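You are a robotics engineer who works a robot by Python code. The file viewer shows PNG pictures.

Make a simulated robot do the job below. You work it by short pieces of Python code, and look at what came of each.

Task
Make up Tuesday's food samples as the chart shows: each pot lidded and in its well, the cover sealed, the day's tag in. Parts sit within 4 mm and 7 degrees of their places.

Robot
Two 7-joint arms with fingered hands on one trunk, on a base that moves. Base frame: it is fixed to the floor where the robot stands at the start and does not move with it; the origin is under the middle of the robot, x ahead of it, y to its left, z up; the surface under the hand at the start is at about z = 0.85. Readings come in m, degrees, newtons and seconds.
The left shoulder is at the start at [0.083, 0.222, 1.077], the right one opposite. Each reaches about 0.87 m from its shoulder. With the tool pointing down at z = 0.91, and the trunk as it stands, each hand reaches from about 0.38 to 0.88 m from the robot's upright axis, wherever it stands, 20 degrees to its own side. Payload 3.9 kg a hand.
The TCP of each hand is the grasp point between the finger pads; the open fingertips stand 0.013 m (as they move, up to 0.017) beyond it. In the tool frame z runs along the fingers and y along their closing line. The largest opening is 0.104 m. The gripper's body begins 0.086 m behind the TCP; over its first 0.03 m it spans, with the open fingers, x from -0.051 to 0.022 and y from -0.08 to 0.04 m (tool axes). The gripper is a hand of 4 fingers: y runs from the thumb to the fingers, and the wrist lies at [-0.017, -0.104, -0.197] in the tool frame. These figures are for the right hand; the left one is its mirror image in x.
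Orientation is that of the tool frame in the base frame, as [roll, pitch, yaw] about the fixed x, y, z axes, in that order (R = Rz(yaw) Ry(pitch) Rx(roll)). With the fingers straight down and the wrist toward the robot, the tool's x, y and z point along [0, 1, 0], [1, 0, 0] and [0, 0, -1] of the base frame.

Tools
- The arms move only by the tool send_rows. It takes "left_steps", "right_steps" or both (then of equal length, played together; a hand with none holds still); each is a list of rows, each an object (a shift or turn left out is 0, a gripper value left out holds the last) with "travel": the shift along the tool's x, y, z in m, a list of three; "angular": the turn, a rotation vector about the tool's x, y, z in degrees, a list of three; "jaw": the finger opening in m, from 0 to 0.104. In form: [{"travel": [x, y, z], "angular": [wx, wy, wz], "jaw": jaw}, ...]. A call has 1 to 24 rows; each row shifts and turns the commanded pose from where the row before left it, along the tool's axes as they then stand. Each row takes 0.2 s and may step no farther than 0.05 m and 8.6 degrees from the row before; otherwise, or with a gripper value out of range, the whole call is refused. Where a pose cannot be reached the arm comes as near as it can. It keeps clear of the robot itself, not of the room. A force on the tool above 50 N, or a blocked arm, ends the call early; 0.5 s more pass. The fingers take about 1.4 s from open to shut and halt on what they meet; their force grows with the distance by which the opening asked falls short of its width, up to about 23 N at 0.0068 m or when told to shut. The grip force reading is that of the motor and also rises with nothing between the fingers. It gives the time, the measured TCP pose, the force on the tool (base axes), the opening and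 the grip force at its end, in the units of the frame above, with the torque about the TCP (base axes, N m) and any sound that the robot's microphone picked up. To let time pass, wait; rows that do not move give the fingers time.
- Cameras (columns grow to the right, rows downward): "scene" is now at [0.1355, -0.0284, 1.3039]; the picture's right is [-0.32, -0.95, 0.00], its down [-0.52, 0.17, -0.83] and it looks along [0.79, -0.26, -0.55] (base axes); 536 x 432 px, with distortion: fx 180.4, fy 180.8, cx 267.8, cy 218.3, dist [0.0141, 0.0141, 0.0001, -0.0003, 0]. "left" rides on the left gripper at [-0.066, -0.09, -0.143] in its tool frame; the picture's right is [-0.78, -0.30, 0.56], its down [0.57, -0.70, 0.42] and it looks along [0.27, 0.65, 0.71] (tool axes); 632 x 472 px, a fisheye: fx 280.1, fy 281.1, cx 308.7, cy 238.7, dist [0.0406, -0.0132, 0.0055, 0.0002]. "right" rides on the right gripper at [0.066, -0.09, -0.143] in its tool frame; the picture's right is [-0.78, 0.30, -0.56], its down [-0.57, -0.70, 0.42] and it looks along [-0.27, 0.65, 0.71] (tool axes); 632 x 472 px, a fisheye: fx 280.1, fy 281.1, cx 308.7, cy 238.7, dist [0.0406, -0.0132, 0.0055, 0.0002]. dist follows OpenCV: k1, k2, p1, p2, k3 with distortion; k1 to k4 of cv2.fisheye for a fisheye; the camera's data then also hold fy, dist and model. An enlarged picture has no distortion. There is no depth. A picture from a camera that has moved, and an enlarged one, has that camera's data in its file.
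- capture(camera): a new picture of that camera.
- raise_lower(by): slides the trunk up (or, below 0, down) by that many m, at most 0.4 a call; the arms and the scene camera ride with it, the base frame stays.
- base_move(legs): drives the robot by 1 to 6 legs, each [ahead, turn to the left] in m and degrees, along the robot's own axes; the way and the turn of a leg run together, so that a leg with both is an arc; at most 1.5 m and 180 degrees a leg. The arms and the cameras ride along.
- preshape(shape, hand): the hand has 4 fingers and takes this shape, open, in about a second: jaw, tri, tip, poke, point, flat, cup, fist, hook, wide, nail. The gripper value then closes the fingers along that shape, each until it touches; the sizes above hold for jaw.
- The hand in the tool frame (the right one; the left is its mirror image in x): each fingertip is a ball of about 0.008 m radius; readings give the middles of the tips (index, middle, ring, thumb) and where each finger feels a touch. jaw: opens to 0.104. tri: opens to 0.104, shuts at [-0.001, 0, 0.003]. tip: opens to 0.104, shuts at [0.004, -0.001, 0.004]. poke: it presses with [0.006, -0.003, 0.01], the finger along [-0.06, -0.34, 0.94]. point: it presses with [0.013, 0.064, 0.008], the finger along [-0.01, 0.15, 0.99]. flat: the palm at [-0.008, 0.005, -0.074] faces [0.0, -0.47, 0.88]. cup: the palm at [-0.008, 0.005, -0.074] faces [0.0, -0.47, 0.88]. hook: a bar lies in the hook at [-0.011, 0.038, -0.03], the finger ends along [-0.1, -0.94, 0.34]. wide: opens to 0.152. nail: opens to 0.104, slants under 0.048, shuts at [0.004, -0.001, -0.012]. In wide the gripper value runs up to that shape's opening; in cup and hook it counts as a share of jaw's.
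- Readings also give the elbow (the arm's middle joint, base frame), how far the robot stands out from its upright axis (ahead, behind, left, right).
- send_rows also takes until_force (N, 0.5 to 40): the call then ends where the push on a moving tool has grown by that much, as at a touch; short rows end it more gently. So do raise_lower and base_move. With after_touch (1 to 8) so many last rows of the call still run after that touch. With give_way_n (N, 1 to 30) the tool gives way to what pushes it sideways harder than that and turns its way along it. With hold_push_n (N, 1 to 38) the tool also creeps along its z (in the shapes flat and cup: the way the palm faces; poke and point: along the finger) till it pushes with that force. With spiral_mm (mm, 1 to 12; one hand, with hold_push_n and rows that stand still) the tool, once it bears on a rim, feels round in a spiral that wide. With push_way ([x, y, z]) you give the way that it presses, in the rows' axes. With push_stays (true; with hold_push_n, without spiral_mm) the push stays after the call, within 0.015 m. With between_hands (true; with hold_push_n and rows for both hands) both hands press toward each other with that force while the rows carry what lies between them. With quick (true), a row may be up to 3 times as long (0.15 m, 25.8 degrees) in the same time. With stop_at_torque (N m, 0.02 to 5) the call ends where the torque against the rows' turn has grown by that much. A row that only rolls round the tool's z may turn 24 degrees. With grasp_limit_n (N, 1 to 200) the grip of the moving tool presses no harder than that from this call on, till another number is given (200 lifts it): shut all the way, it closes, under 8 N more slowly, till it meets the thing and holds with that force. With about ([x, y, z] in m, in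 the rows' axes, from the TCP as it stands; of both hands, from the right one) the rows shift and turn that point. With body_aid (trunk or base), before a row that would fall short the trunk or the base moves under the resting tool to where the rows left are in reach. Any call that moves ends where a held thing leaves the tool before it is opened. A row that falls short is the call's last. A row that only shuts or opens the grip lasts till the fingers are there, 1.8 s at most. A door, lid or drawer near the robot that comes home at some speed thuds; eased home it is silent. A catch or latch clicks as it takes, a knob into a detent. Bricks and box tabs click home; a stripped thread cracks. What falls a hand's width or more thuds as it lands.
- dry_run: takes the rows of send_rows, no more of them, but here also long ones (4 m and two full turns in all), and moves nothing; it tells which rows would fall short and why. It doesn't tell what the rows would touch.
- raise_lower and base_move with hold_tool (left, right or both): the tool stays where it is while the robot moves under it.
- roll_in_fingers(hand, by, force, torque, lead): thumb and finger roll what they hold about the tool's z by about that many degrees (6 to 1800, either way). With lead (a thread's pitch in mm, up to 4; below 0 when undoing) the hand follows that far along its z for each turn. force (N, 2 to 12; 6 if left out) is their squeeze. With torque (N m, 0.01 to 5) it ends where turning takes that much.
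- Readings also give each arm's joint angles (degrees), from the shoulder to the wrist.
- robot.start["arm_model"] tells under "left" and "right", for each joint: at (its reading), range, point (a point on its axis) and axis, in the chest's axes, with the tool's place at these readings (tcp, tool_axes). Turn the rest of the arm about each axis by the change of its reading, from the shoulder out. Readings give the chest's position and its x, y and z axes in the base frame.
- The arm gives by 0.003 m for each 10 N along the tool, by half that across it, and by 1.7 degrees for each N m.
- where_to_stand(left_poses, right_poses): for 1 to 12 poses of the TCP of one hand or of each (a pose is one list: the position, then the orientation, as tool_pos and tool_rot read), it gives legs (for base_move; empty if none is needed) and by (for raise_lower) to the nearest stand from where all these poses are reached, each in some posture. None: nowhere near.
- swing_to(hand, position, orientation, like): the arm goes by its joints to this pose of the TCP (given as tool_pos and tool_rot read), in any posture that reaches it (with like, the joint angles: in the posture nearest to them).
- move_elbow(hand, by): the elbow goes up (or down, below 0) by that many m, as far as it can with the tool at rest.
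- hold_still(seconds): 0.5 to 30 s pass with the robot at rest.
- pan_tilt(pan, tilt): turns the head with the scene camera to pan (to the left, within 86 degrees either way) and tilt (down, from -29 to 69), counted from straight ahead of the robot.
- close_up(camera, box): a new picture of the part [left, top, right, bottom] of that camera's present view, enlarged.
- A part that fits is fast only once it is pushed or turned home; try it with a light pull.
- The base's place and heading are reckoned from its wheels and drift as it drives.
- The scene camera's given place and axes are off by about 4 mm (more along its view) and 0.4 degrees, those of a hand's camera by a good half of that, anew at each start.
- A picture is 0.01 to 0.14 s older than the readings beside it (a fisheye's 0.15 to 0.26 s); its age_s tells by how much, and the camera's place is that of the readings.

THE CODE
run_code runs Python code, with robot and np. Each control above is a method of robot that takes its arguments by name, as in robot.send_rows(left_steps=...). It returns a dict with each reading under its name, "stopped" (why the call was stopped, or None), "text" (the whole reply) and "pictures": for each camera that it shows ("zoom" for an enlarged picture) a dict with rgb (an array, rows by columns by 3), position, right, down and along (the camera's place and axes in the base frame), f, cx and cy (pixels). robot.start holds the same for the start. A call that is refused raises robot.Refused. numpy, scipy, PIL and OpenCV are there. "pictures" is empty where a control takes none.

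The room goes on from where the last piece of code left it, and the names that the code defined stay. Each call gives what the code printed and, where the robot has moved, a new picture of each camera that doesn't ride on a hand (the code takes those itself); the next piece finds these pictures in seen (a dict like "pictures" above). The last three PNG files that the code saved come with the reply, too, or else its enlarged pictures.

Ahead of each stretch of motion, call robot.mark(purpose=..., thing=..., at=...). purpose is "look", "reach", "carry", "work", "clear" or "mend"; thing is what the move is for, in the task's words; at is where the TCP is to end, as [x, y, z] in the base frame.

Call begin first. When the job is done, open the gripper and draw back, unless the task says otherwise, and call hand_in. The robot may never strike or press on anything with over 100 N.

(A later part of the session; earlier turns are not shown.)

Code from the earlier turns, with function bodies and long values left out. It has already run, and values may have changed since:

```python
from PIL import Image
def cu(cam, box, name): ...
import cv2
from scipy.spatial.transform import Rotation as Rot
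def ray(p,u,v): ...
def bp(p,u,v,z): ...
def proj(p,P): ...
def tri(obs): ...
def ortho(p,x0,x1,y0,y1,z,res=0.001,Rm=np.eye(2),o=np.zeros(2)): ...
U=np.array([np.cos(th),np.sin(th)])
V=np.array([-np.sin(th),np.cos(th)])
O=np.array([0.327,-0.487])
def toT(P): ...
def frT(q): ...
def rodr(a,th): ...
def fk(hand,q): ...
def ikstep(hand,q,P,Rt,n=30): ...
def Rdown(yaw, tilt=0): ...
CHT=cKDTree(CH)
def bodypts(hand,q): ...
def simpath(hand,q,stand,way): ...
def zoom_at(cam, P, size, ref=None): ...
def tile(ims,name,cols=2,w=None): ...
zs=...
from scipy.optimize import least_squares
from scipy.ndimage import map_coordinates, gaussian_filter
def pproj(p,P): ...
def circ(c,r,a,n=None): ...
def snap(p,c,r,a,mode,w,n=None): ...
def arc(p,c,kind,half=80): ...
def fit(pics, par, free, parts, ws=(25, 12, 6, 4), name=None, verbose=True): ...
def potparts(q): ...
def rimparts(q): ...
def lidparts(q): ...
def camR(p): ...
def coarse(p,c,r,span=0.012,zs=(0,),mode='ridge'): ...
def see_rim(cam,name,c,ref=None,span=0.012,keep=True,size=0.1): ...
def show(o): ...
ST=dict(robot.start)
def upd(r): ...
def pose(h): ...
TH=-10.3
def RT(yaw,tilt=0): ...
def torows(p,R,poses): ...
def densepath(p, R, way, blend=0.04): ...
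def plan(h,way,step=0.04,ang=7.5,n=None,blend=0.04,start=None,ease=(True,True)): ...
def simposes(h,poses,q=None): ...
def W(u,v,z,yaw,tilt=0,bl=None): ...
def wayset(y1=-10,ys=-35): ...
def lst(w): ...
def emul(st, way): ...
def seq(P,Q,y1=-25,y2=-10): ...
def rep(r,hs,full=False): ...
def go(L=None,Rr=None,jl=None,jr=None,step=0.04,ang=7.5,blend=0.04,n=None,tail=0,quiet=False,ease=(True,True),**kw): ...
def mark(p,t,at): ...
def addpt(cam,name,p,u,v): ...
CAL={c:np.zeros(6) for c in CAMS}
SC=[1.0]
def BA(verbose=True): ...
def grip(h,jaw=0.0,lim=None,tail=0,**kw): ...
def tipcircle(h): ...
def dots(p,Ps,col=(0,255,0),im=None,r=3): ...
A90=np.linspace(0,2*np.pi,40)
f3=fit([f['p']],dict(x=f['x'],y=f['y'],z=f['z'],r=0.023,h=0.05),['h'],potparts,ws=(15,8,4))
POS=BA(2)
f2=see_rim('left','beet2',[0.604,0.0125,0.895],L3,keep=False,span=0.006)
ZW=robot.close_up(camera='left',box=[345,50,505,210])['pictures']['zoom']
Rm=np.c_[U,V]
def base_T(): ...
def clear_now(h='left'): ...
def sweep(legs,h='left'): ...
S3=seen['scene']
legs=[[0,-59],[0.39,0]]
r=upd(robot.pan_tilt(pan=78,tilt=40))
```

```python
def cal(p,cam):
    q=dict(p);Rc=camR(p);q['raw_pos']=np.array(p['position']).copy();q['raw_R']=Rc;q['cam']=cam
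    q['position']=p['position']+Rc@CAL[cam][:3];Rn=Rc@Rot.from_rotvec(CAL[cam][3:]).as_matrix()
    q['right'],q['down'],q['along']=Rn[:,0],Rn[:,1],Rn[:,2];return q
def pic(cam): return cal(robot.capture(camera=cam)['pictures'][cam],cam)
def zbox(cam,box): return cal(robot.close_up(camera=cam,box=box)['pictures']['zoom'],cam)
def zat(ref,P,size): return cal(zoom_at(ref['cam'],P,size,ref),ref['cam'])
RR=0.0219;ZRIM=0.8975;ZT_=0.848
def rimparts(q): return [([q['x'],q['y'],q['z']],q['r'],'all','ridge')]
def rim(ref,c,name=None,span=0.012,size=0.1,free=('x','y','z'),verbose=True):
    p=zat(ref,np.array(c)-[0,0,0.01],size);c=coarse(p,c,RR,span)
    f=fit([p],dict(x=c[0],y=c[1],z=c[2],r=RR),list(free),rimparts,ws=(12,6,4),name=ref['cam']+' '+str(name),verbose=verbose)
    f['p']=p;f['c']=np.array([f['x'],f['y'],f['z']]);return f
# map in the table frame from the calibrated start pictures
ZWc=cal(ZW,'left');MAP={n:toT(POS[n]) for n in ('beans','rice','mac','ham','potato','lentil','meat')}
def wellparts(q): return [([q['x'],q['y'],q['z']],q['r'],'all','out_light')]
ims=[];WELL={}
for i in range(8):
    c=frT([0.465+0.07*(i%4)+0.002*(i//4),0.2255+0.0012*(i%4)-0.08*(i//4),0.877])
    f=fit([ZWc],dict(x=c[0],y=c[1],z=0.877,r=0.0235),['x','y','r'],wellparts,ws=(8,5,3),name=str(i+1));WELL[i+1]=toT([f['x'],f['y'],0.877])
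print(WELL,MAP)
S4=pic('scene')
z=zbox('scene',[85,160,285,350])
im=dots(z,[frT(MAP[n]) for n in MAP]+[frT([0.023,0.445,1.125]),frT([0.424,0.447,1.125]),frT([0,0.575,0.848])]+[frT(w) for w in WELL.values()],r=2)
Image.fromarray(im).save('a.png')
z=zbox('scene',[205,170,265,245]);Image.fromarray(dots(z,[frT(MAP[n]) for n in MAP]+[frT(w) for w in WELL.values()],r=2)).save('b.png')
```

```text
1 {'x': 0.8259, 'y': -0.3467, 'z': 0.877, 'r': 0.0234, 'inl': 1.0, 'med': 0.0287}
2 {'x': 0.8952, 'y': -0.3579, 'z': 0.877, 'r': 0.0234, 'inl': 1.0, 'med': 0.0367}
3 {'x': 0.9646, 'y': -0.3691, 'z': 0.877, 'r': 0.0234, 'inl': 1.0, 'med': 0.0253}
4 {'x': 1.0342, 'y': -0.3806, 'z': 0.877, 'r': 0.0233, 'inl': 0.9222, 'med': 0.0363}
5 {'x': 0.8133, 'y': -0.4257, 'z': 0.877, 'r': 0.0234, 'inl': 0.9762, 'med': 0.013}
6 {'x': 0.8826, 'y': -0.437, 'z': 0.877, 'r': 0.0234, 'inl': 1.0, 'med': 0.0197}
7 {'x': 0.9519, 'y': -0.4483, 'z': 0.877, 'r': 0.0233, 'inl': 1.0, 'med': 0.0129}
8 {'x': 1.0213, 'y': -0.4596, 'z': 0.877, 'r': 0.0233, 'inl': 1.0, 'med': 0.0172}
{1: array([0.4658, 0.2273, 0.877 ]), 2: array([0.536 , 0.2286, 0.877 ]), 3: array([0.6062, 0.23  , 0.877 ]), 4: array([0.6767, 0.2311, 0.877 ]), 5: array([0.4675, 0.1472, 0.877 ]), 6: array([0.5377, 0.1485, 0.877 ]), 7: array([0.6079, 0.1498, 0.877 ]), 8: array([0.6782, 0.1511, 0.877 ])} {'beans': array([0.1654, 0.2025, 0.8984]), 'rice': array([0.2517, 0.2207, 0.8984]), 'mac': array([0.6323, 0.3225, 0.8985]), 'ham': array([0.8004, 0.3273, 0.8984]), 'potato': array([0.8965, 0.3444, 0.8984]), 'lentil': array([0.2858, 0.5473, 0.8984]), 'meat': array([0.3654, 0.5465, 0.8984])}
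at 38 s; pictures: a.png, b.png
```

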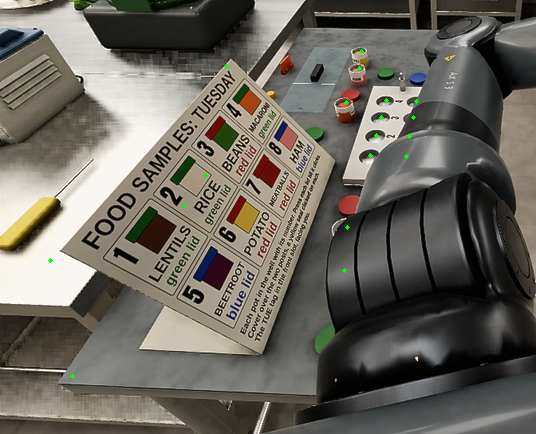

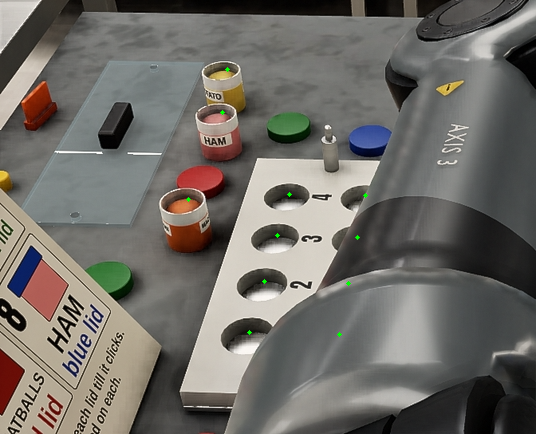

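```python
ZW_=0.879;RW=0.0233
def set_frame(pairs):
    # pairs of (table xy, base xy): new table frame by rigid fit
    global O,U,V,TH,Rm
    A=np.array([a[:2] for a,b in pairs]);B=np.array([b[:2] for a,b in pairs]);a0,b0=A.mean(0),B.mean(0)
    H=(A-a0).T@(B-b0);t=np.arctan2(H[0,1]-H[1,0],H[0,0]+H[1,1]);TH=np.degrees(t)
    U=np.array([np.cos(t),np.sin(t)]);V=np.array([-np.sin(t),np.cos(t)]);Rm=np.c_[U,V];O=b0-Rm@a0
    print('frame',O,TH,'res mm',np.round((A@Rm.T+O-B)*1000,1).tolist())
# nominal grid through the measured wells
o=toT(ZWc['position']);k=(o[2]-ZW_)/(o[2]-0.877)
for i in WELL: WELL[i]=np.r_[o[:2]+(WELL[i][:2]-o[:2])*k,ZW_]
def well(ref,i,c=None,free=('x','y'),size=0.09,ws=(30,15,8,4),verbose=True):
    c=frT(WELL[i]) if c is None else c;p=zat(ref,c,size)
    f=fit([p],dict(x=c[0],y=c[1],z=c[2],r=RW),list(free),wellparts,ws=ws,name='well %d'%i,verbose=verbose);f['p']=p;f['c']=np.array([f['x'],f['y'],f['z']]);return f
fs={i:well(S4,i) for i in (2,3,4)};fm=rim(S4,frT(MAP['mac']),'mac',span=0.02,free=('x','y'))
for i in fs:print(i,toT(fs[i]['c'])-WELL[i])
print(toT(fm['c'])-MAP['mac'])
d=np.mean([fs[i]['c']-frT(WELL[i]) for i in fs],0)[:2];O=O+d;print(d)
w5=frT(WELL[5])
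way=[W(0.37,-0.14,1.12,-25,bl=0.15),(np.r_[w5[:2],1.03],RT(10),0.06),(np.r_[w5[:2],0.945],RT(10))]
ps=plan('left',way,step=0.047);print(len(ps))
print(robot.dry_run(left_steps=torows(*pose('left'),ps[:24]))['text'])
o=simposes('left',ps);print('arm',min(a[0] for a in o),'hand',min(a[1] for a in o),'err',max(a[2] for a in o),o[-1][3],o[-1][4])
```

```text
well 2 {'x': 0.8888, 'y': -0.3566, 'z': np.float64(0.879), 'r': 0.0233, 'inl': 0.8571, 'med': 0.4876}
well 3 {'x': 0.958, 'y': -0.3676, 'z': np.float64(0.879), 'r': 0.0233, 'inl': 0.8734, 'med': 0.524}
well 4 {'x': 1.0272, 'y': -0.3787, 'z': np.float64(0.879), 'r': 0.0233, 'inl': 0.8313, 'med': 0.4851}
scene mac {'x': 1.0047, 'y': -0.277, 'z': np.float64(0.8985), 'r': 0.0219, 'inl': 1.0, 'med': 0.4996}
2 [-0.0048 -0.0011  0.    ]
3 [-0.0046 -0.0009  0.    ]
4 [-0.0048 -0.0006  0.    ]
[-0.0031  0.0052  0.    ]
[-0.0048 -0.    ]
18
every row is in reach
left fingertips at the last pose, as now bent (base frame): [[0.831, -0.433, 0.941], [0.827, -0.412, 0.941], [0.801, -0.393, 1.009], [0.776, -0.423, 0.942]]
arm 0.11582639125352912 hand 0.1461550055233693 err 9.299547984984764e-05 [0.0246 0.2397 1.1063] [-40.7243  29.1367  51.6993 101.3257  25.6823 -66.3936  42.6156]
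at 38 s; pictures: scene, 113_zoom.png, 114_zoom.png, 115_zoom.png
```

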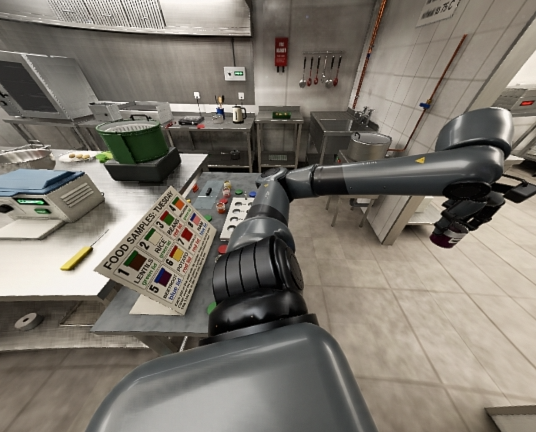

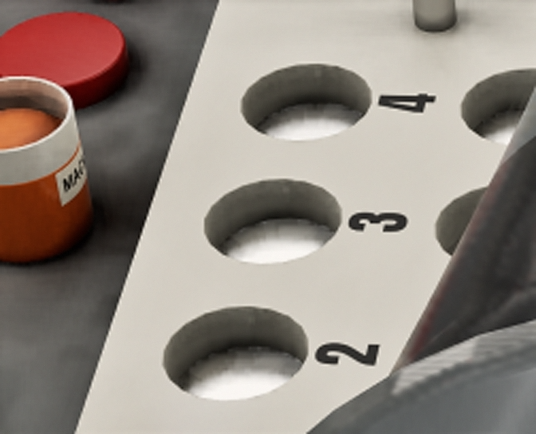

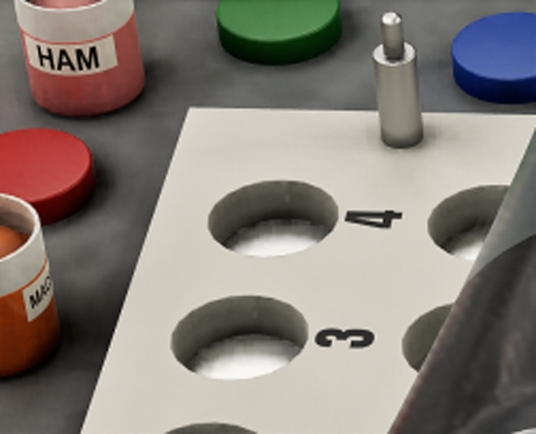

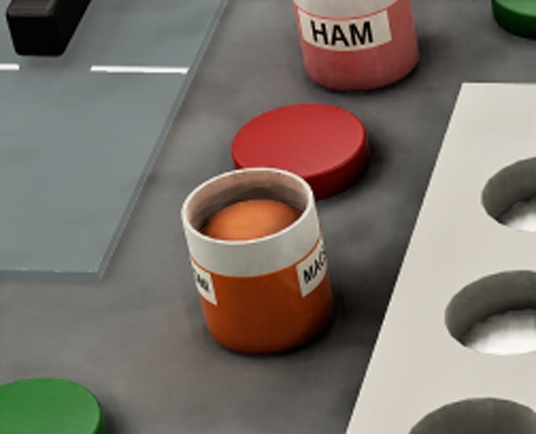

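```python
mark('carry','beetroot pot',np.r_[w5[:2],0.89])
r=go(L=way,step=0.047,tail=2)
print(toT(r['left_elbow']))
L=pic('left');p,R=pose('left')
fr=rim(L,p+R@[-0.0018,0,-0.0075],'held',span=0.006)
fw=well(L,5);f1=well(L,1);f6=well(L,6)
tile([L,fr['ims'][0],fw['ims'][0],f6['ims'][0]],'a.png')
print('rim in tool',R.T@(fr['c']-p),'well-rim',fw['c']-fr['c'])
```

```text
t 42.9 stopped: None
{'left_mean force': [0.09, -0.22, -0.66], 'left_touch': [[-0.0086, 0.0197, 0.0042], [0.0075, 0.0157, 0.0029], None, [0.0002, -0.0238, 0.0034]], 'right_mean force': [0.02, -0.16, 0.04], "left joints allow a turn about the tool's z of": [120.0, -140.0]}
left {'tool_pos': [0.8052, -0.421, 0.9412], 'tool_rot': [-180.0, -0.2, 89.9], 'force': [0.7, 0.1, -0.7], 'ft_torque': [0.01, 0.01, 0.02], 'width': 0.0337, 'grip_force': 10.0, 'fingertips': [[-0.0094, 0.0249, 0.0046], [0.0109, 0.0197, 0.0034], [0.0304, -0.0047, -0.0635], [0.0012, -0.0303, 0.0033]], 'joint angles': [-39.6, 27.8, 52.4, 101.3, 24.5, -66.6, 41.2], 'elbow': [0.3828, -0.2573, 1.0995]}
 rows 20 left off mm [-2.   3.  -3.8] deg [ 0.2 -0.   0.2]
[0.0185 0.2368 1.0995]
left held {'x': 0.809, 'y': -0.4214, 'z': 0.9432, 'r': 0.0219, 'inl': 0.4483, 'med': 1.7669}
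well 5 {'x': 0.8075, 'y': -0.4238, 'z': np.float64(0.879), 'r': 0.0233, 'inl': 0.7258, 'med': 0.8697}
well 1 {'x': 0.82, 'y': -0.3458, 'z': np.float64(0.879), 'r': 0.0233, 'inl': 0.6, 'med': 1.0709}
well 6 {'x': 0.8764, 'y': -0.4344, 'z': np.float64(0.879), 'r': 0.0233, 'inl': 0.7031, 'med': 0.7517}
rim in tool [-0.0004  0.0038 -0.002 ] well-rim [-0.0015 -0.0024 -0.0642]
at 43 s; pictures: scene, a.png
```

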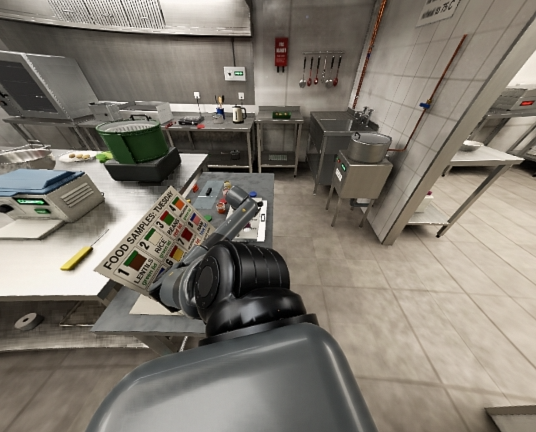

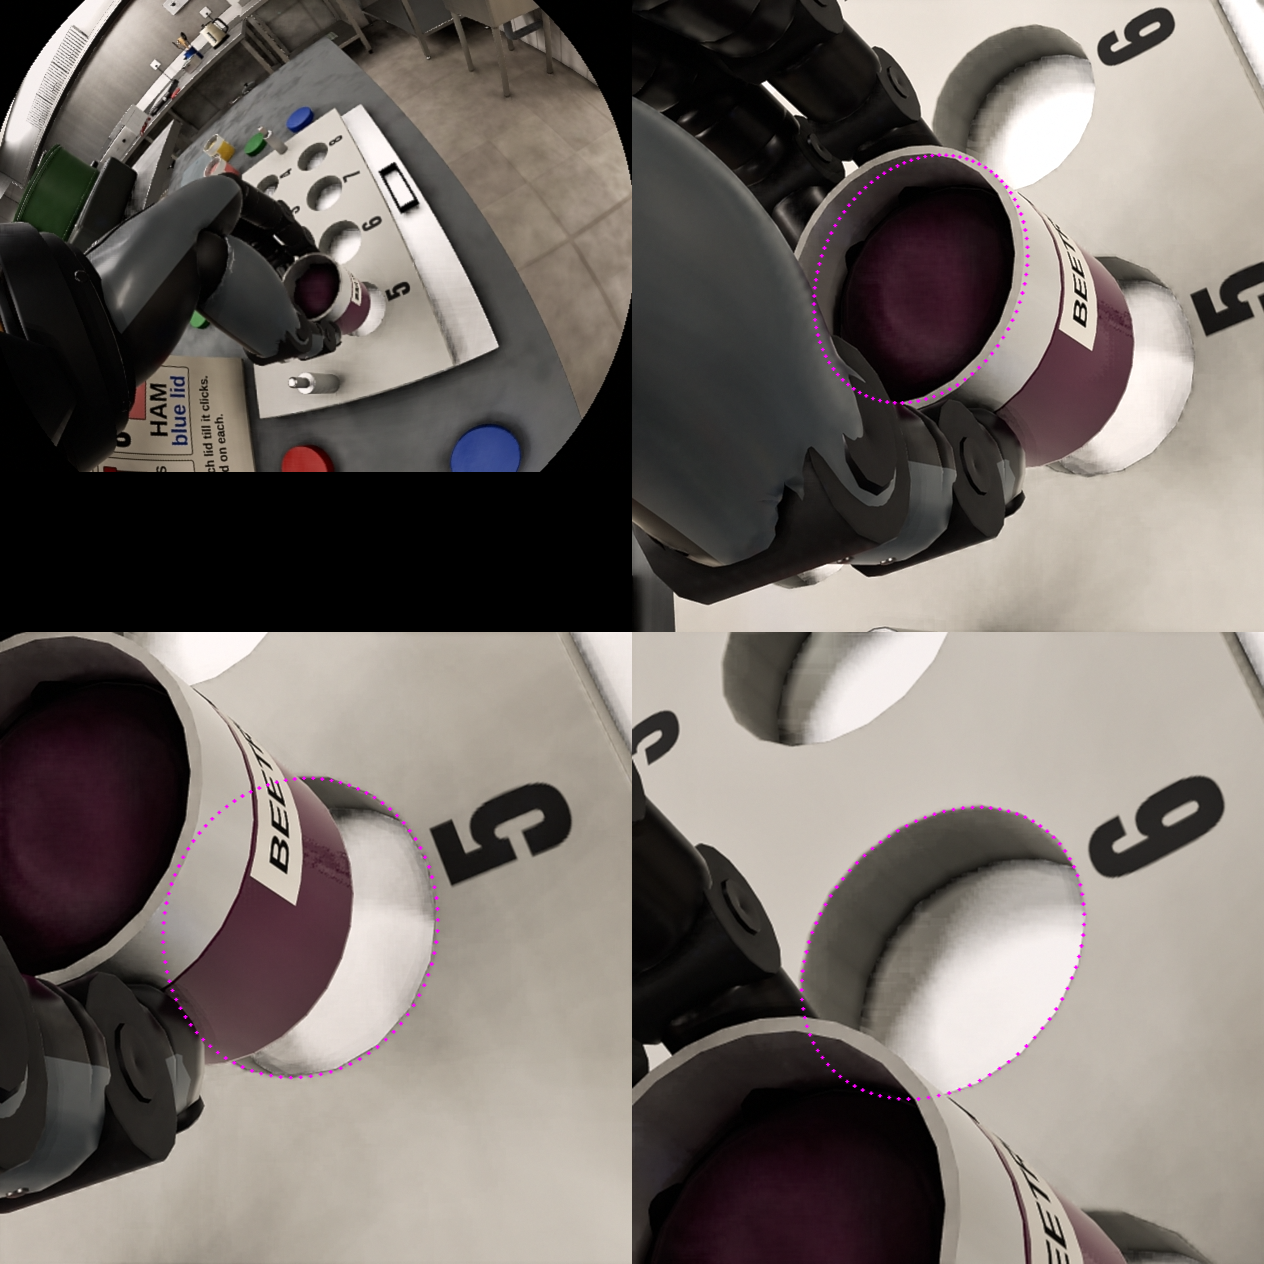

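```python
def fit2(pics,par,free,parts,ws=(20,10,6,4),name=None,verbose=True,prior=None):
    # parts(par,p) -> list of (points fn of s, s array, mode, inside point)
    par=dict(par)
    def pts(pp,p): return parts(pp,p)
    def snap2(p,P0,P1,cin,mode,w):
        uv=pproj(p,P0);t=pproj(p,P1)-uv;t/=np.linalg.norm(t,axis=1)[:,None]+1e-12
        nn=np.c_[t[:,1],-t[:,0]];cc=pproj(p,cin);nn*=np.sign(((uv-cc)*nn).sum(1))[:,None]
        if '_g' not in p: p['_g']=gaussian_filter(p['rgb'].astype(float),(1.0,1.0,0))
        s=np.arange(-w-8,w+8.01,0.5);q=uv[:,None,:]+s[None,:,None]*nn[:,None,:]
        I=np.stack([map_coordinates(p['_g'][...,k],[q[...,1],q[...,0]],order=1,mode='nearest') for k in range(3)],-1)
        d=np.roll(I,-2,1)-np.roll(I,2,1)
        if mode=='edge': sc=np.linalg.norm(d,axis=-1)
        elif mode=='out_dark': sc=-d.mean(-1)
        elif mode=='out_light': sc=d.mean(-1)
        elif mode in('sat','unsat'):
            sat=I.max(-1)-I.min(-1);sc=(np.roll(sat,2,1)-np.roll(sat,-2,1))*(1 if mode=='sat' else -1)
        elif mode=='hue':
            sat=(I.max(-1)-I.min(-1))/(I.max(-1)+12)*100;sc=(np.roll(sat,2,1)-np.roll(sat,-2,1))
        sc=sc*np.exp(-0.5*(s/(1.2*w))**2)
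        sc[:,np.abs(s)>w]=-1e9;j=sc.argmax(1);H,W_=p['rgb'].shape[:2];i=np.arange(len(j))
        a,b,c=sc[i,j-1],sc[i,j],sc[i,j+1];den=a-2*b+c;off=np.where((a>-1e8)&(c>-1e8)&(den<0),0.5*(a-c)/np.where(den<0,den,-1),0)
        q=uv+(s[j]+0.5*off)[:,None]*nn;ok=(q[:,0]>2)&(q[:,1]>2)&(q[:,0]<W_-3)&(q[:,1]<H-3)&(b>3)&(np.abs(s[j])<w)
        return q,nn,ok
    for w in ws:
        obs=[[snap2(p,*a,w) for a in pts(par,p)] for p in pics]
        def res(x,pr=True):
            pp=dict(par);pp.update(zip(free,x));out=[]
            for p,ob in zip(pics,obs):
                for a,(q,nn,ok) in zip(pts(pp,p),ob): out.append(((pproj(p,a[0])-q)*nn).sum(1)[ok])
            if prior and pr: out.append(np.array([(pp[k]-m)/s for k,(m,s) in prior.items() for _ in range(10)])/3.)
            return np.concatenate(out)
        s=least_squares(res,[par[k] for k in free],loss='cauchy',f_scale=max(1,w/6),x_scale='jac')
        par.update(zip(free,map(float,s.x)))
    e=res(s.x,False);par['inl']=float((np.abs(e)<1.5).mean());par['n']=int((np.abs(e)<1.5).sum())
    ims=[]
    for p,ob in zip(pics,obs):
        im=p['rgb'].copy()
        for a,(q,nn,ok) in zip(pts(par,p),ob):
            uv=pproj(p,a[0]);good=ok&(np.abs(((uv-q)*nn).sum(1))<1.5)
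            for (u,v),g in zip(uv,good):
                if abs(u)<4000 and abs(v)<4000: cv2.circle(im,(int(round(u*4)),int(round(v*4))),6,(0,255,0) if g else (255,0,255),-1,cv2.LINE_AA,2)
        ims.append(im)
    par['ims']=ims;par['c']=np.array([par['x'],par['y'],par['z']])
    if verbose:print(name or '',{k:round(float(par[k]),4) for k in list(free)+['inl','n']})
    return par
def axis_of(q):
    n=np.array([q.get('a',0),q.get('b',0),1.]);return n/np.linalg.norm(n)
def cpart(p,c,r,kind,mode,n=None,half=80,N=None):
    a=arc(p,c,kind,half)
    if N: a=np.linspace(a[0],a[-1],N)
    return (circ(c,r,a,n),circ(c,r,a+0.01,n),np.array(c)[None],mode)
def sides(p,c,r,n,d0,d1,mode,N=12):
    v=p['position']-c;v=v-(v@n)*n;D=np.linalg.norm(v);v/=D;t=np.cross(n,v);cs=min(1,r/D);out=[]
    for sg in (1,-1):
        e=r*(cs*v+sg*np.sqrt(1-cs*cs)*t);ax=c-np.outer(np.linspace(d0,d1,N),n);out.append((ax+e,ax+e-0.001*n,ax,mode))
    return out
POT=dict(ri=0.0212,ro=0.0225,h=0.049,band=0.012,rb=0.0225)
def potmodel(q,p):
    c=np.array([q['x'],q['y'],q['z']]);n=axis_of(q)
    return [cpart(p,c,q['ri'],'all','out_light',n),cpart(p,c-q['band']*n,q['ro'],'near','unsat',n,65,25),cpart(p,c-q['h']*n,q['rb'],'near','hue',n,75,30)]+sides(p,c,q['ro'],n,0.016,q['h']-0.003,'hue')
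pz=cal(f2['p'],'left');c=pz['position']+camR(pz)@(camR(f2['p']).T@(f2['c']-f2['p']['position']))*SC[0]
g=fit2([pz],dict(POT,x=c[0],y=c[1],z=c[2]),['x','y','z','ri','h','band'],potmodel,ws=(12,8,5,3))
tile(g['ims'],'b.png',1)
POT.update({k:g[k] for k in ('ri','h','band')})
c=p+R@[-0.0018,0,-0.0075]
h=fit2([fr['p']],dict(POT,x=c[0],y=c[1],z=c[2],a=0,b=0),['x','y','z','a','b'],potmodel,ws=(25,15,8,5,3))
def traymodel(ids):
    def m(q,p):
        t=q['t'];Rz=np.array([[np.cos(t),-np.sin(t)],[np.sin(t),np.cos(t)]]);out=[]
        for i in ids:
            c=np.r_[np.array([q['x'],q['y']])+Rz@[-0.105+0.07*((i-1)%4),0.04-0.08*((i-1)//4)],q['z']]
            out.append(cpart(p,c,q['r'],'all','edge',N=60))
        return out
    return m
def wellpos(q,i):
    t=q['t'];return np.r_[np.array([q['x'],q['y']])+np.array([[np.cos(t),-np.sin(t)],[np.sin(t),np.cos(t)]])@[-0.105+0.07*((i-1)%4),0.04-0.08*((i-1)//4)],q['z']]
c=np.mean([frT(WELL[i]) for i in WELL],0);d=frT(WELL[4])-frT(WELL[1])
TR=dict(x=c[0],y=c[1],z=ZW_,t=np.arctan2(d[1],d[0]),r=RW)
z78=zat(L,(frT(WELL[7])+frT(WELL[8]))/2,0.13)
TR=fit2([fw['p'],f6['p'],z78],TR,['x','y','z','t','r'],traymodel([5,6,7,8]),ws=(20,10,5,3))
bot=h['c']-h['h']*axis_of(h);print('bottom',bot,'well',wellpos(TR,5),'d',wellpos(TR,5)-bot,'rim in tool',R.T@(h['c']-p))
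tile(h['ims']+TR['ims'],'a.png')
```

```text
{'x': 0.6006, 'y': 0.0124, 'z': 0.9018, 'ri': 0.0207, 'h': 0.0468, 'band': 0.0151, 'inl': 0.913, 'n': 105.0}
 {'x': 0.8038, 'y': -0.4233, 'z': 0.9539, 'a': -0.0248, 'b': -0.0514, 'inl': 0.9348, 'n': 86.0}
 {'x': 0.9183, 'y': -0.4, 'z': 0.8778, 't': -0.1556, 'r': 0.0235, 'inl': 0.921, 'n': 268.0}
bottom [ 0.805  -0.4209  0.9072] well [ 0.8084 -0.4232  0.8778] d [ 0.0034 -0.0023 -0.0294] rim in tool [-0.0023 -0.0013 -0.0127]
at 43 s; pictures: b.png, a.png
```

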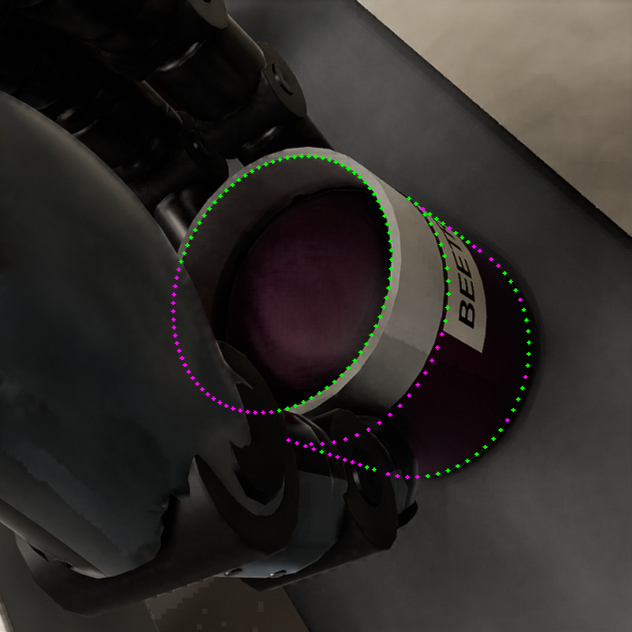

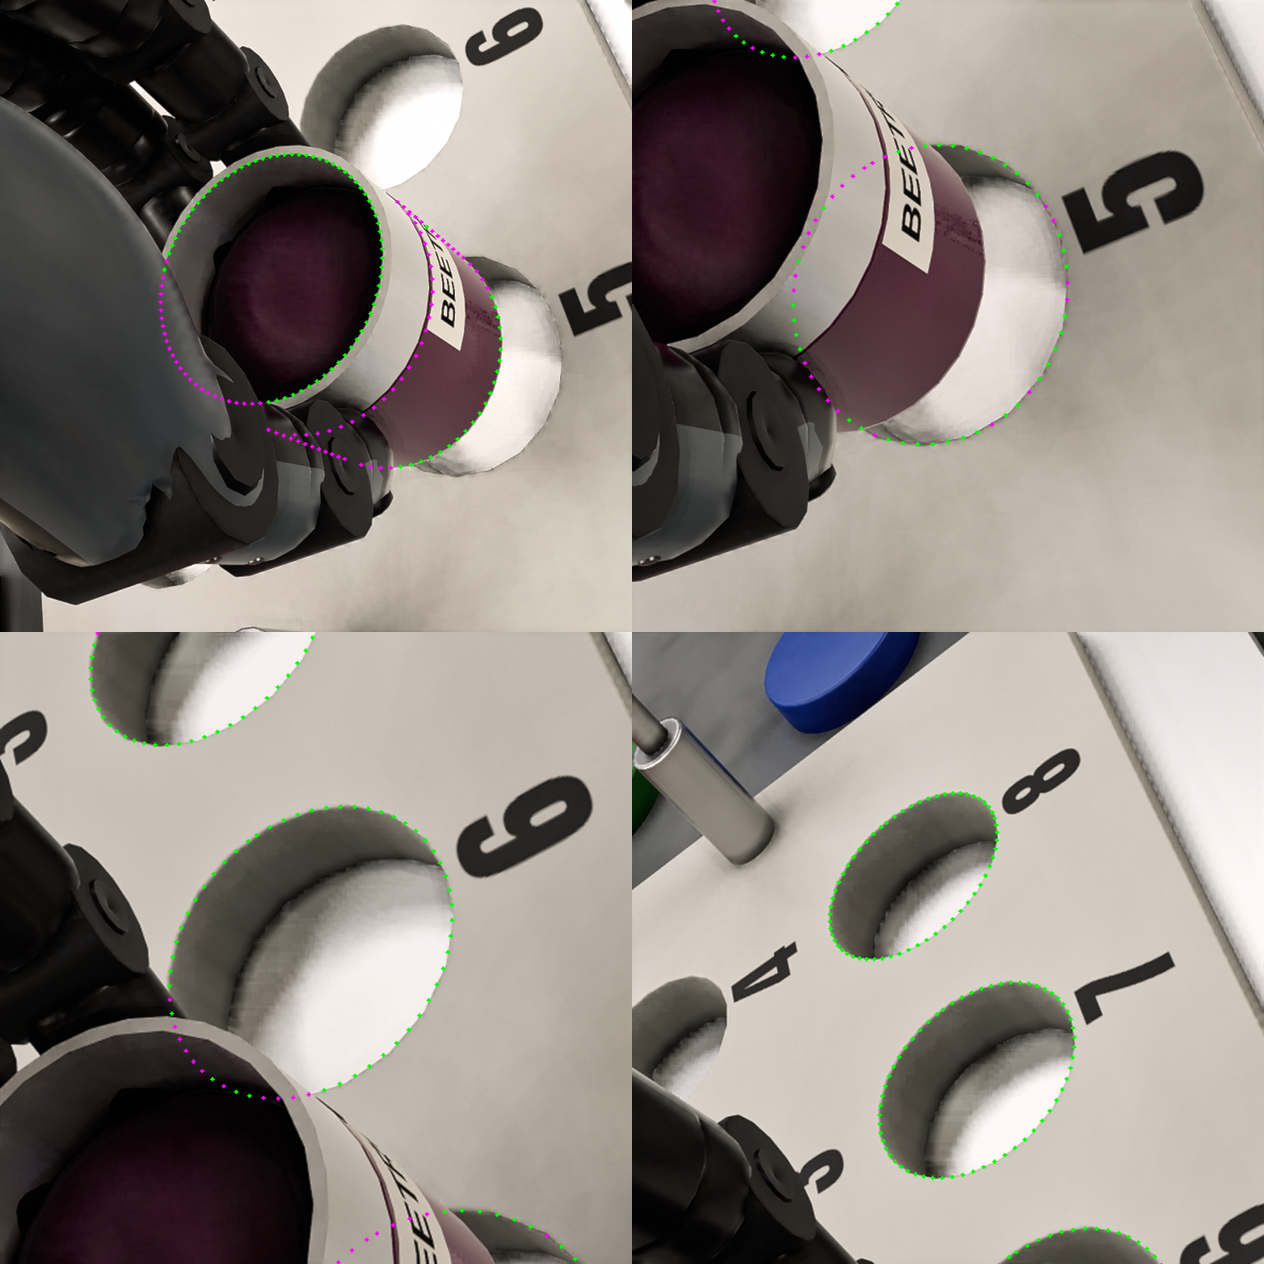

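```python
def potcal(q,p):
    c=np.array([q['x'],q['y'],q['z']]);n=axis_of(q)
    o=[cpart(p,c,q['ri'],'all','out_light',n),cpart(p,c,q['ro'],'far','out_dark',n,85),cpart(p,c-q['band']*n,q['ro'],'near','out_dark',n,70,25),cpart(p,c-q['h']*n,q['rb'],'near','hue',n,85,40)]
    return o+sides(p,c,q['ro'],n,0.002,0.012,'out_dark')
ims=[]
for pp,cam,uv in ((zs[1],'left',(266,291)),(zs[0],'scene',(260,156))):
    pz=cal(pp,cam);c=bp(pz,*uv,ZRIM);c=coarse(pz,c,RR,0.004)
    g=fit2([pz],dict(ri=0.0212,ro=0.0227,h=0.049,band=0.0135,rb=0.0225,x=c[0],y=c[1],z=ZRIM),['x','y','ri','ro','h','band','rb'],potcal,ws=(8,5,4,3));ims+=g['ims']
pz=cal(f3['p'],'left') if 'p' in f3 else None
pz=cal(zs[3],'right');c=bp(pz,355,222,ZRIM);c=coarse(pz,c,RR,0.004)
g=fit2([pz],dict(ri=0.0212,ro=0.0227,h=0.049,band=0.0135,rb=0.0225,x=c[0],y=c[1],z=ZRIM),['x','y','ri','ro','h','band','rb'],potcal,ws=(8,5,4,3));ims+=g['ims']
big=zat(L,p+R@[-0.0018,0,0.015],0.07);ims.append(big['rgb'])
tile(ims,'a.png')
```

```text
{'x': 0.5761, 'y': 0.0216, 'ri': 0.0211, 'ro': 0.0227, 'h': 0.0486, 'band': 0.0142, 'rb': 0.0226, 'inl': 1.0, 'n': 224.0}
 {'x': 0.5761, 'y': 0.0224, 'ri': 0.0211, 'ro': 0.0227, 'h': 0.0486, 'band': 0.0141, 'rb': 0.0224, 'inl': 0.991, 'n': 221.0}
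 {'x': 0.6147, 'y': -0.3154, 'ri': 0.0211, 'ro': 0.0227, 'h': 0.0487, 'band': 0.0148, 'rb': 0.0229, 'inl': 1.0, 'n': 200.0}
at 43 s; pictures: a.png
```

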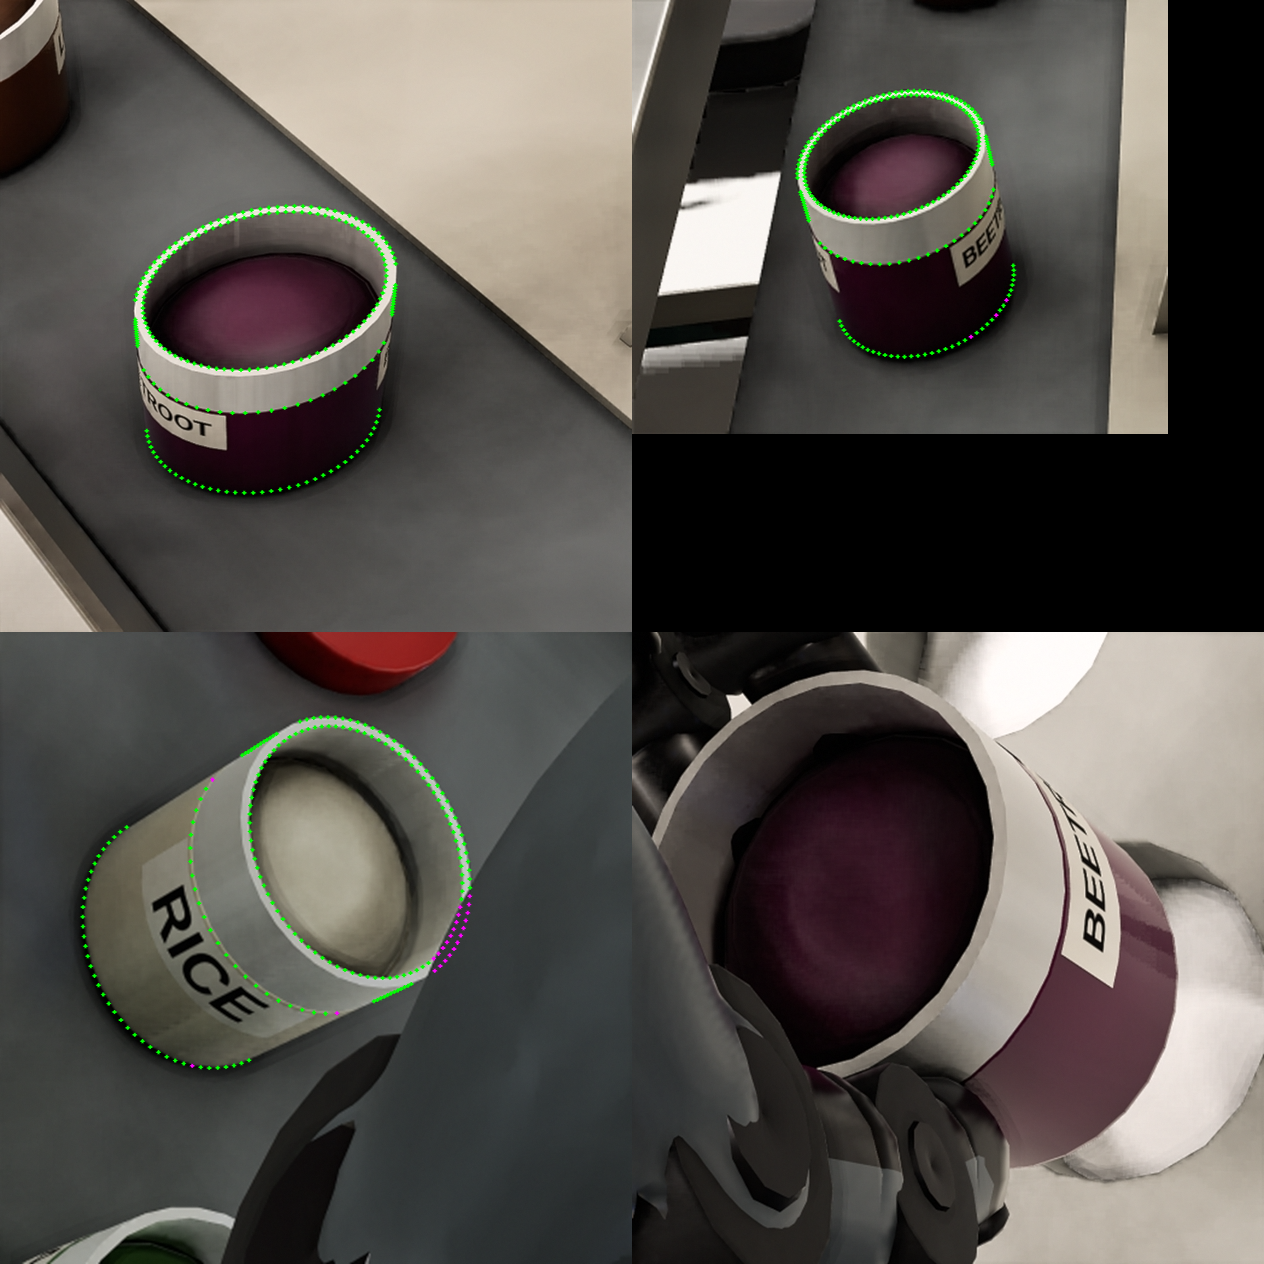

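```python
POT=dict(ri=0.0211,ro=0.0227,h=0.0486,band=0.0142,rb=0.0226)
def potmodel(q,p):
    c=np.array([q['x'],q['y'],q['z']]);n=axis_of(q)
    return [cpart(p,c,q['ri'],'all','out_light',n),cpart(p,c,q['ro'],'far','edge',n,85),cpart(p,c-q['band']*n,q['ro'],'near','out_dark',n,70,25),cpart(p,c-q['h']*n,q['rb'],'near','hue',n,80,40)]+sides(p,c,q['ro'],n,0.003,q['h']-0.003,'edge')
def heldpot(h,ref,loc=(-0.002,0,-0.0085),name='held pot'):
    p,R=pose(h);c=p+R@np.array(loc);z=zat(ref,c-[0,0,0.015],0.085);best=None
    for dx,dy,dz in ((0,0,0),(0.002,0,0),(-0.002,0,0),(0,0.002,0),(0,-0.002,0)):
        g=fit2([z],dict(POT,x=c[0]+dx,y=c[1]+dy,z=c[2]+dz,a=0,b=0),['x','y','z'],lambda q,p:potmodel(q,p)[:1],ws=(30,15,8),verbose=False)
        g=fit2([z],g,['x','y','z','a','b'],potmodel,ws=(12,6,4,3),verbose=False)
        if best is None or g['n']>best['n']:best=g
    g=best;g['bot']=g['c']-g['h']*axis_of(g);g['p']=z
    print(name,'rim',g['c'],'in tool',R.T@(g['c']-p),'tilt deg',np.round(np.degrees([g['a'],g['b']]),1),'bottom',g['bot'],'n',g['n']);return g
h=heldpot('left',L)
print('d',wellpos(TR,5)-h['bot'])
tile(h['ims'],'a.png',1)
```

```text
held pot rim [ 0.8055 -0.4222  0.9515] in tool [-0.0011  0.0003 -0.0103] tilt deg [-1.4 -3.1] bottom [ 0.8067 -0.4196  0.9029] n 153
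d [ 0.0017 -0.0037 -0.0252]
at 43 s; pictures: a.png
```

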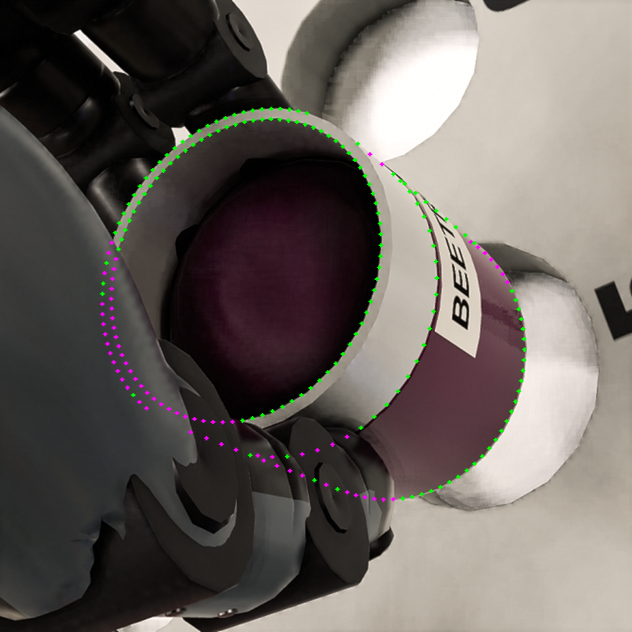

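```python
def aligned(h,pt,axis,target,yaw=0):
    p,R=pose(h);ax=np.cross(axis,[0,0,1.]);s=np.linalg.norm(ax)
    Q=Rot.from_rotvec(ax/s*np.arcsin(s) if s>1e-9 else ax).as_matrix();Q=rodr(np.array([0,0,1.]),np.radians(yaw))@Q
    return (np.array(target)+Q@(p-pt),Q@R)
def seetray(ref,groups,TR0,free=('x','y','z','t'),ws=(20,10,5,3)):
    ps=[zat(ref,np.mean([wellpos(TR0,i) for i in g],0),0.02+0.07*len(g)) for g in groups];ids=sorted({i for g in groups for i in g})
    return fit2(ps,TR0,list(free),traymodel(ids),ws=ws,name='tray')
tp=aligned('left',h['bot'],axis_of(h),wellpos(TR,5)+[0,0,0.004])
r=go(L=[tp],step=0.012,tail=2)
L=pic('left');h=heldpot('left',L,(-0.001,0,-0.0103));TR2=seetray(L,[[6],[7,8]],TR)
print('d',wellpos(TR2,5)-h['bot'])
tile([dots(h['p'],circ(wellpos(TR2,5),0.0235,A90),(255,0,0),h['ims'][0],1)]+TR2['ims'],'a.png')
```

```text
t 43.9 stopped: None
{'left_mean force': [0.45, -0.15, -0.59], 'left_touch': [[-0.0092, 0.0202, 0.0037], [0.0083, 0.016, 0.0027], None, [-0.0005, -0.0237, 0.0043]], 'right_mean force': [-0.03, 0.15, -0.18], "left joints allow a turn about the tool's z of": [110.0, -130.0]}
left {'tool_pos': [0.8076, -0.4229, 0.9215], 'tool_rot': [-178.7, 3.1, 89.8], 'force': [-0.6, -0.4, -0.3], 'ft_torque': [-0.03, 0.01, 0.01], 'width': 0.0337, 'grip_force': 10.4, 'fingertips': [[-0.0094, 0.0249, 0.0046], [0.0109, 0.0197, 0.0034], [0.0304, -0.0047, -0.0635], [0.0004, -0.0296, 0.0029]], 'joint angles': [-38.2, 27.4, 52.6, 98.0, 27.3, -63.7, 39.8], 'elbow': [0.385, -0.2646, 1.0963]}
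 rows 4 left off mm [-0.2 -0.3  1.4] deg [-0.23 -0.13 -0.13]
held pot rim [ 0.8087 -0.4247  0.9306] in tool [-0.0022  0.0009 -0.009 ] tilt deg [-0.1  0.1] bottom [ 0.8088 -0.4247  0.882 ] n 156
tray {'x': 0.9176, 'y': -0.3994, 'z': 0.8766, 't': -0.1531, 'inl': 0.9731, 'n': 217.0}
d [-0.001   0.0019 -0.0054]
at 44 s; pictures: scene, a.png
```

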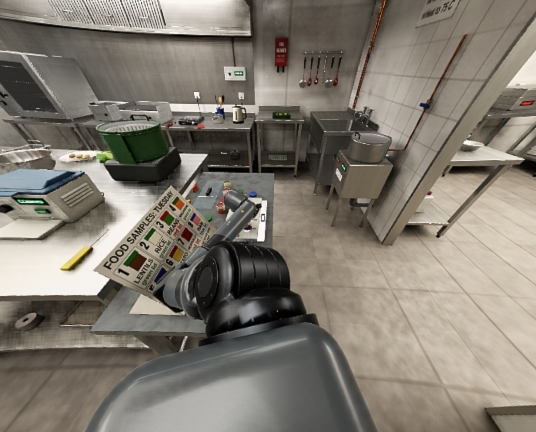

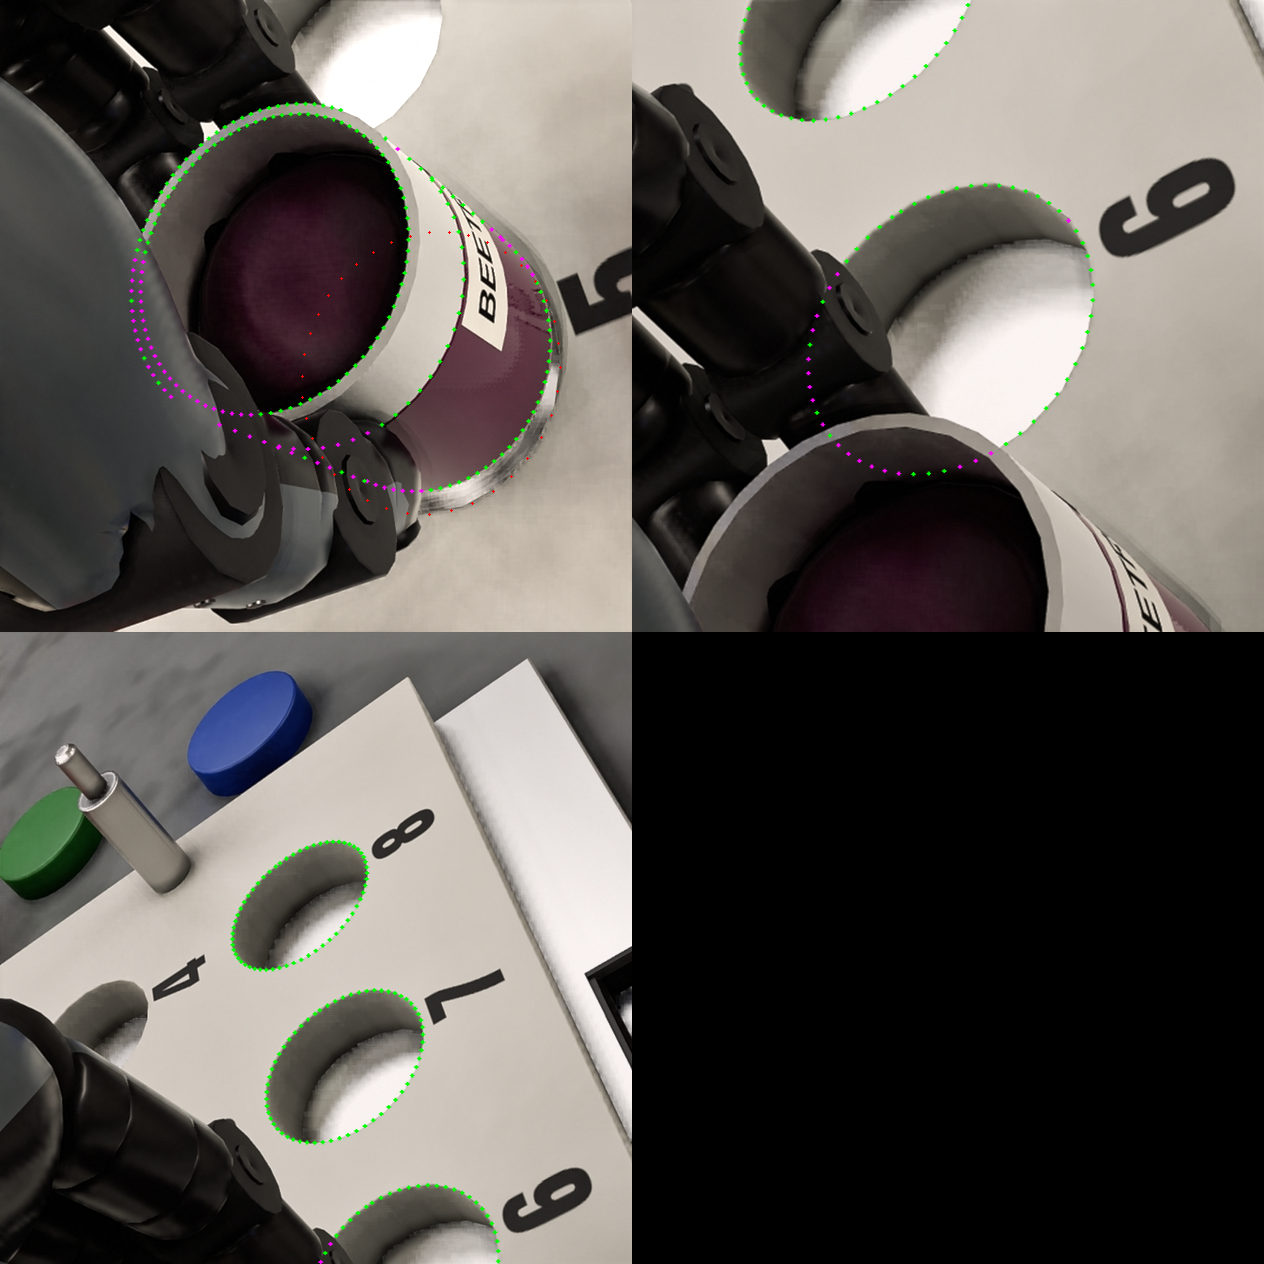

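```python
def moverel(h,steps,**kw):
    # steps: base-frame shifts (optionally with a jaw value), one per row
    p,R=pose(h);rows=[]
    for s in steps:
        row={'travel':[float(x) for x in R.T@np.array(s[:3],float)]}
        if len(s)>3: row['jaw']=float(s[3])
        rows.append(row)
    r=upd(robot.send_rows(**{h+'_steps':rows},**kw));rep(r,[h]);print(' moved mm',np.round((pose(h)[0]-p)*1000,1));return r
r=moverel('left',[[-0.0008,0.0015,-0.001],[0,0,-0.003]]+[[0,0,-0.004]]*7,until_force=4)
L=pic('left');tile([L,zat(L,wellpos(TR2,5)+[0,0,0.015],0.09)],'a.png')
```

```text
t 45.6 stopped: stopped in row 6 (left hand): the force on the tool changed by as much as was asked; the commanded pose now lies on the row's line, as far along as the tool got
{'left_touch': [[-0.0089, 0.0202, 0.0045], [0.008, 0.0158, 0.006], None, [-0.0005, -0.0237, 0.0041]], "left joints allow a turn about the tool's z of": [110.0, -130.0], 'stopped in row 6 (left hand)': "the force on the tool changed by as much as was asked; the commanded pose now lies on the row's line, as far along as the tool got"}
left {'tool_pos': [0.8094, -0.423, 0.9116], 'tool_rot': [-178.6, 3.0, 89.8], 'force': [0.1, 1.3, -0.8], 'ft_torque': [0.0, -0.03, 0.01], 'width': 0.0343, 'grip_force': 10.5, 'fingertips': [[-0.0094, 0.0249, 0.0046], [0.0109, 0.0197, 0.0034], [0.0304, -0.0047, -0.0635], [0.0004, -0.0296, 0.0029]], 'joint angles': [-37.6, 27.1, 52.0, 96.7, 26.7, -62.6, 39.6], 'elbow': [0.3859, -0.2686, 1.0924]}
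 moved mm [ 1.8 -0.1 -9.9]
at 46 s; pictures: scene, a.png
```

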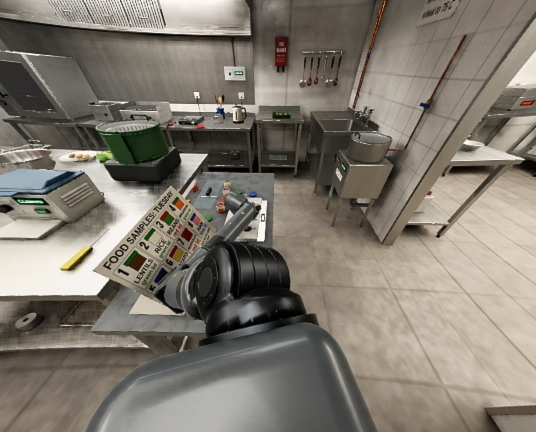

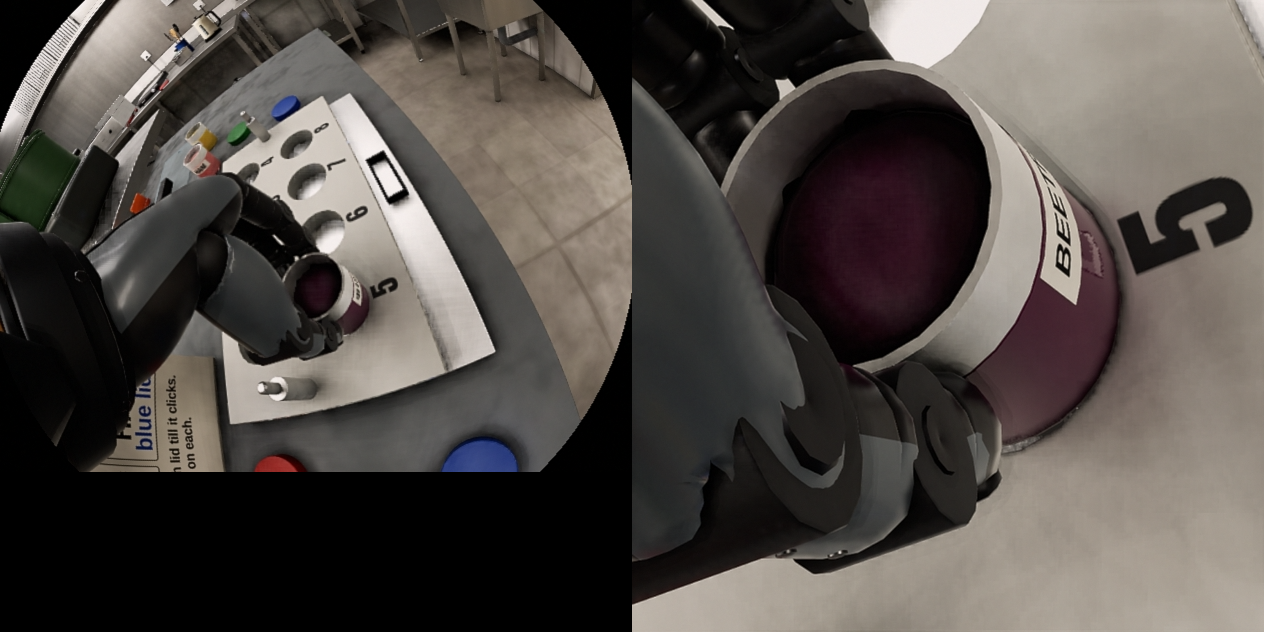

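```python
h=heldpot('left',L,(-0.0015,0.0005,-0.011));TR3=seetray(L,[[6],[7,8]],TR2)
print('d',wellpos(TR3,5)-h['bot'])
zz=zat(L,wellpos(TR3,5)+[-0.008,-0.008,0.0],0.05)
tile([dots(h['p'],circ(wellpos(TR3,5),0.0235,A90),(255,0,0),h['ims'][0],1),zz],'a.png')
```

```text
held pot rim [ 0.8105 -0.4256  0.9212] in tool [-0.0031  0.0009 -0.0095] tilt deg [-0.4 -1.6] bottom [ 0.8109 -0.4242  0.8726] n 152
tray {'x': 0.9193, 'y': -0.4008, 'z': 0.876, 't': -0.1557, 'inl': 0.9726, 'n': 213.0}
d [-0.0015  0.0002  0.0034]
at 46 s; pictures: a.png
```

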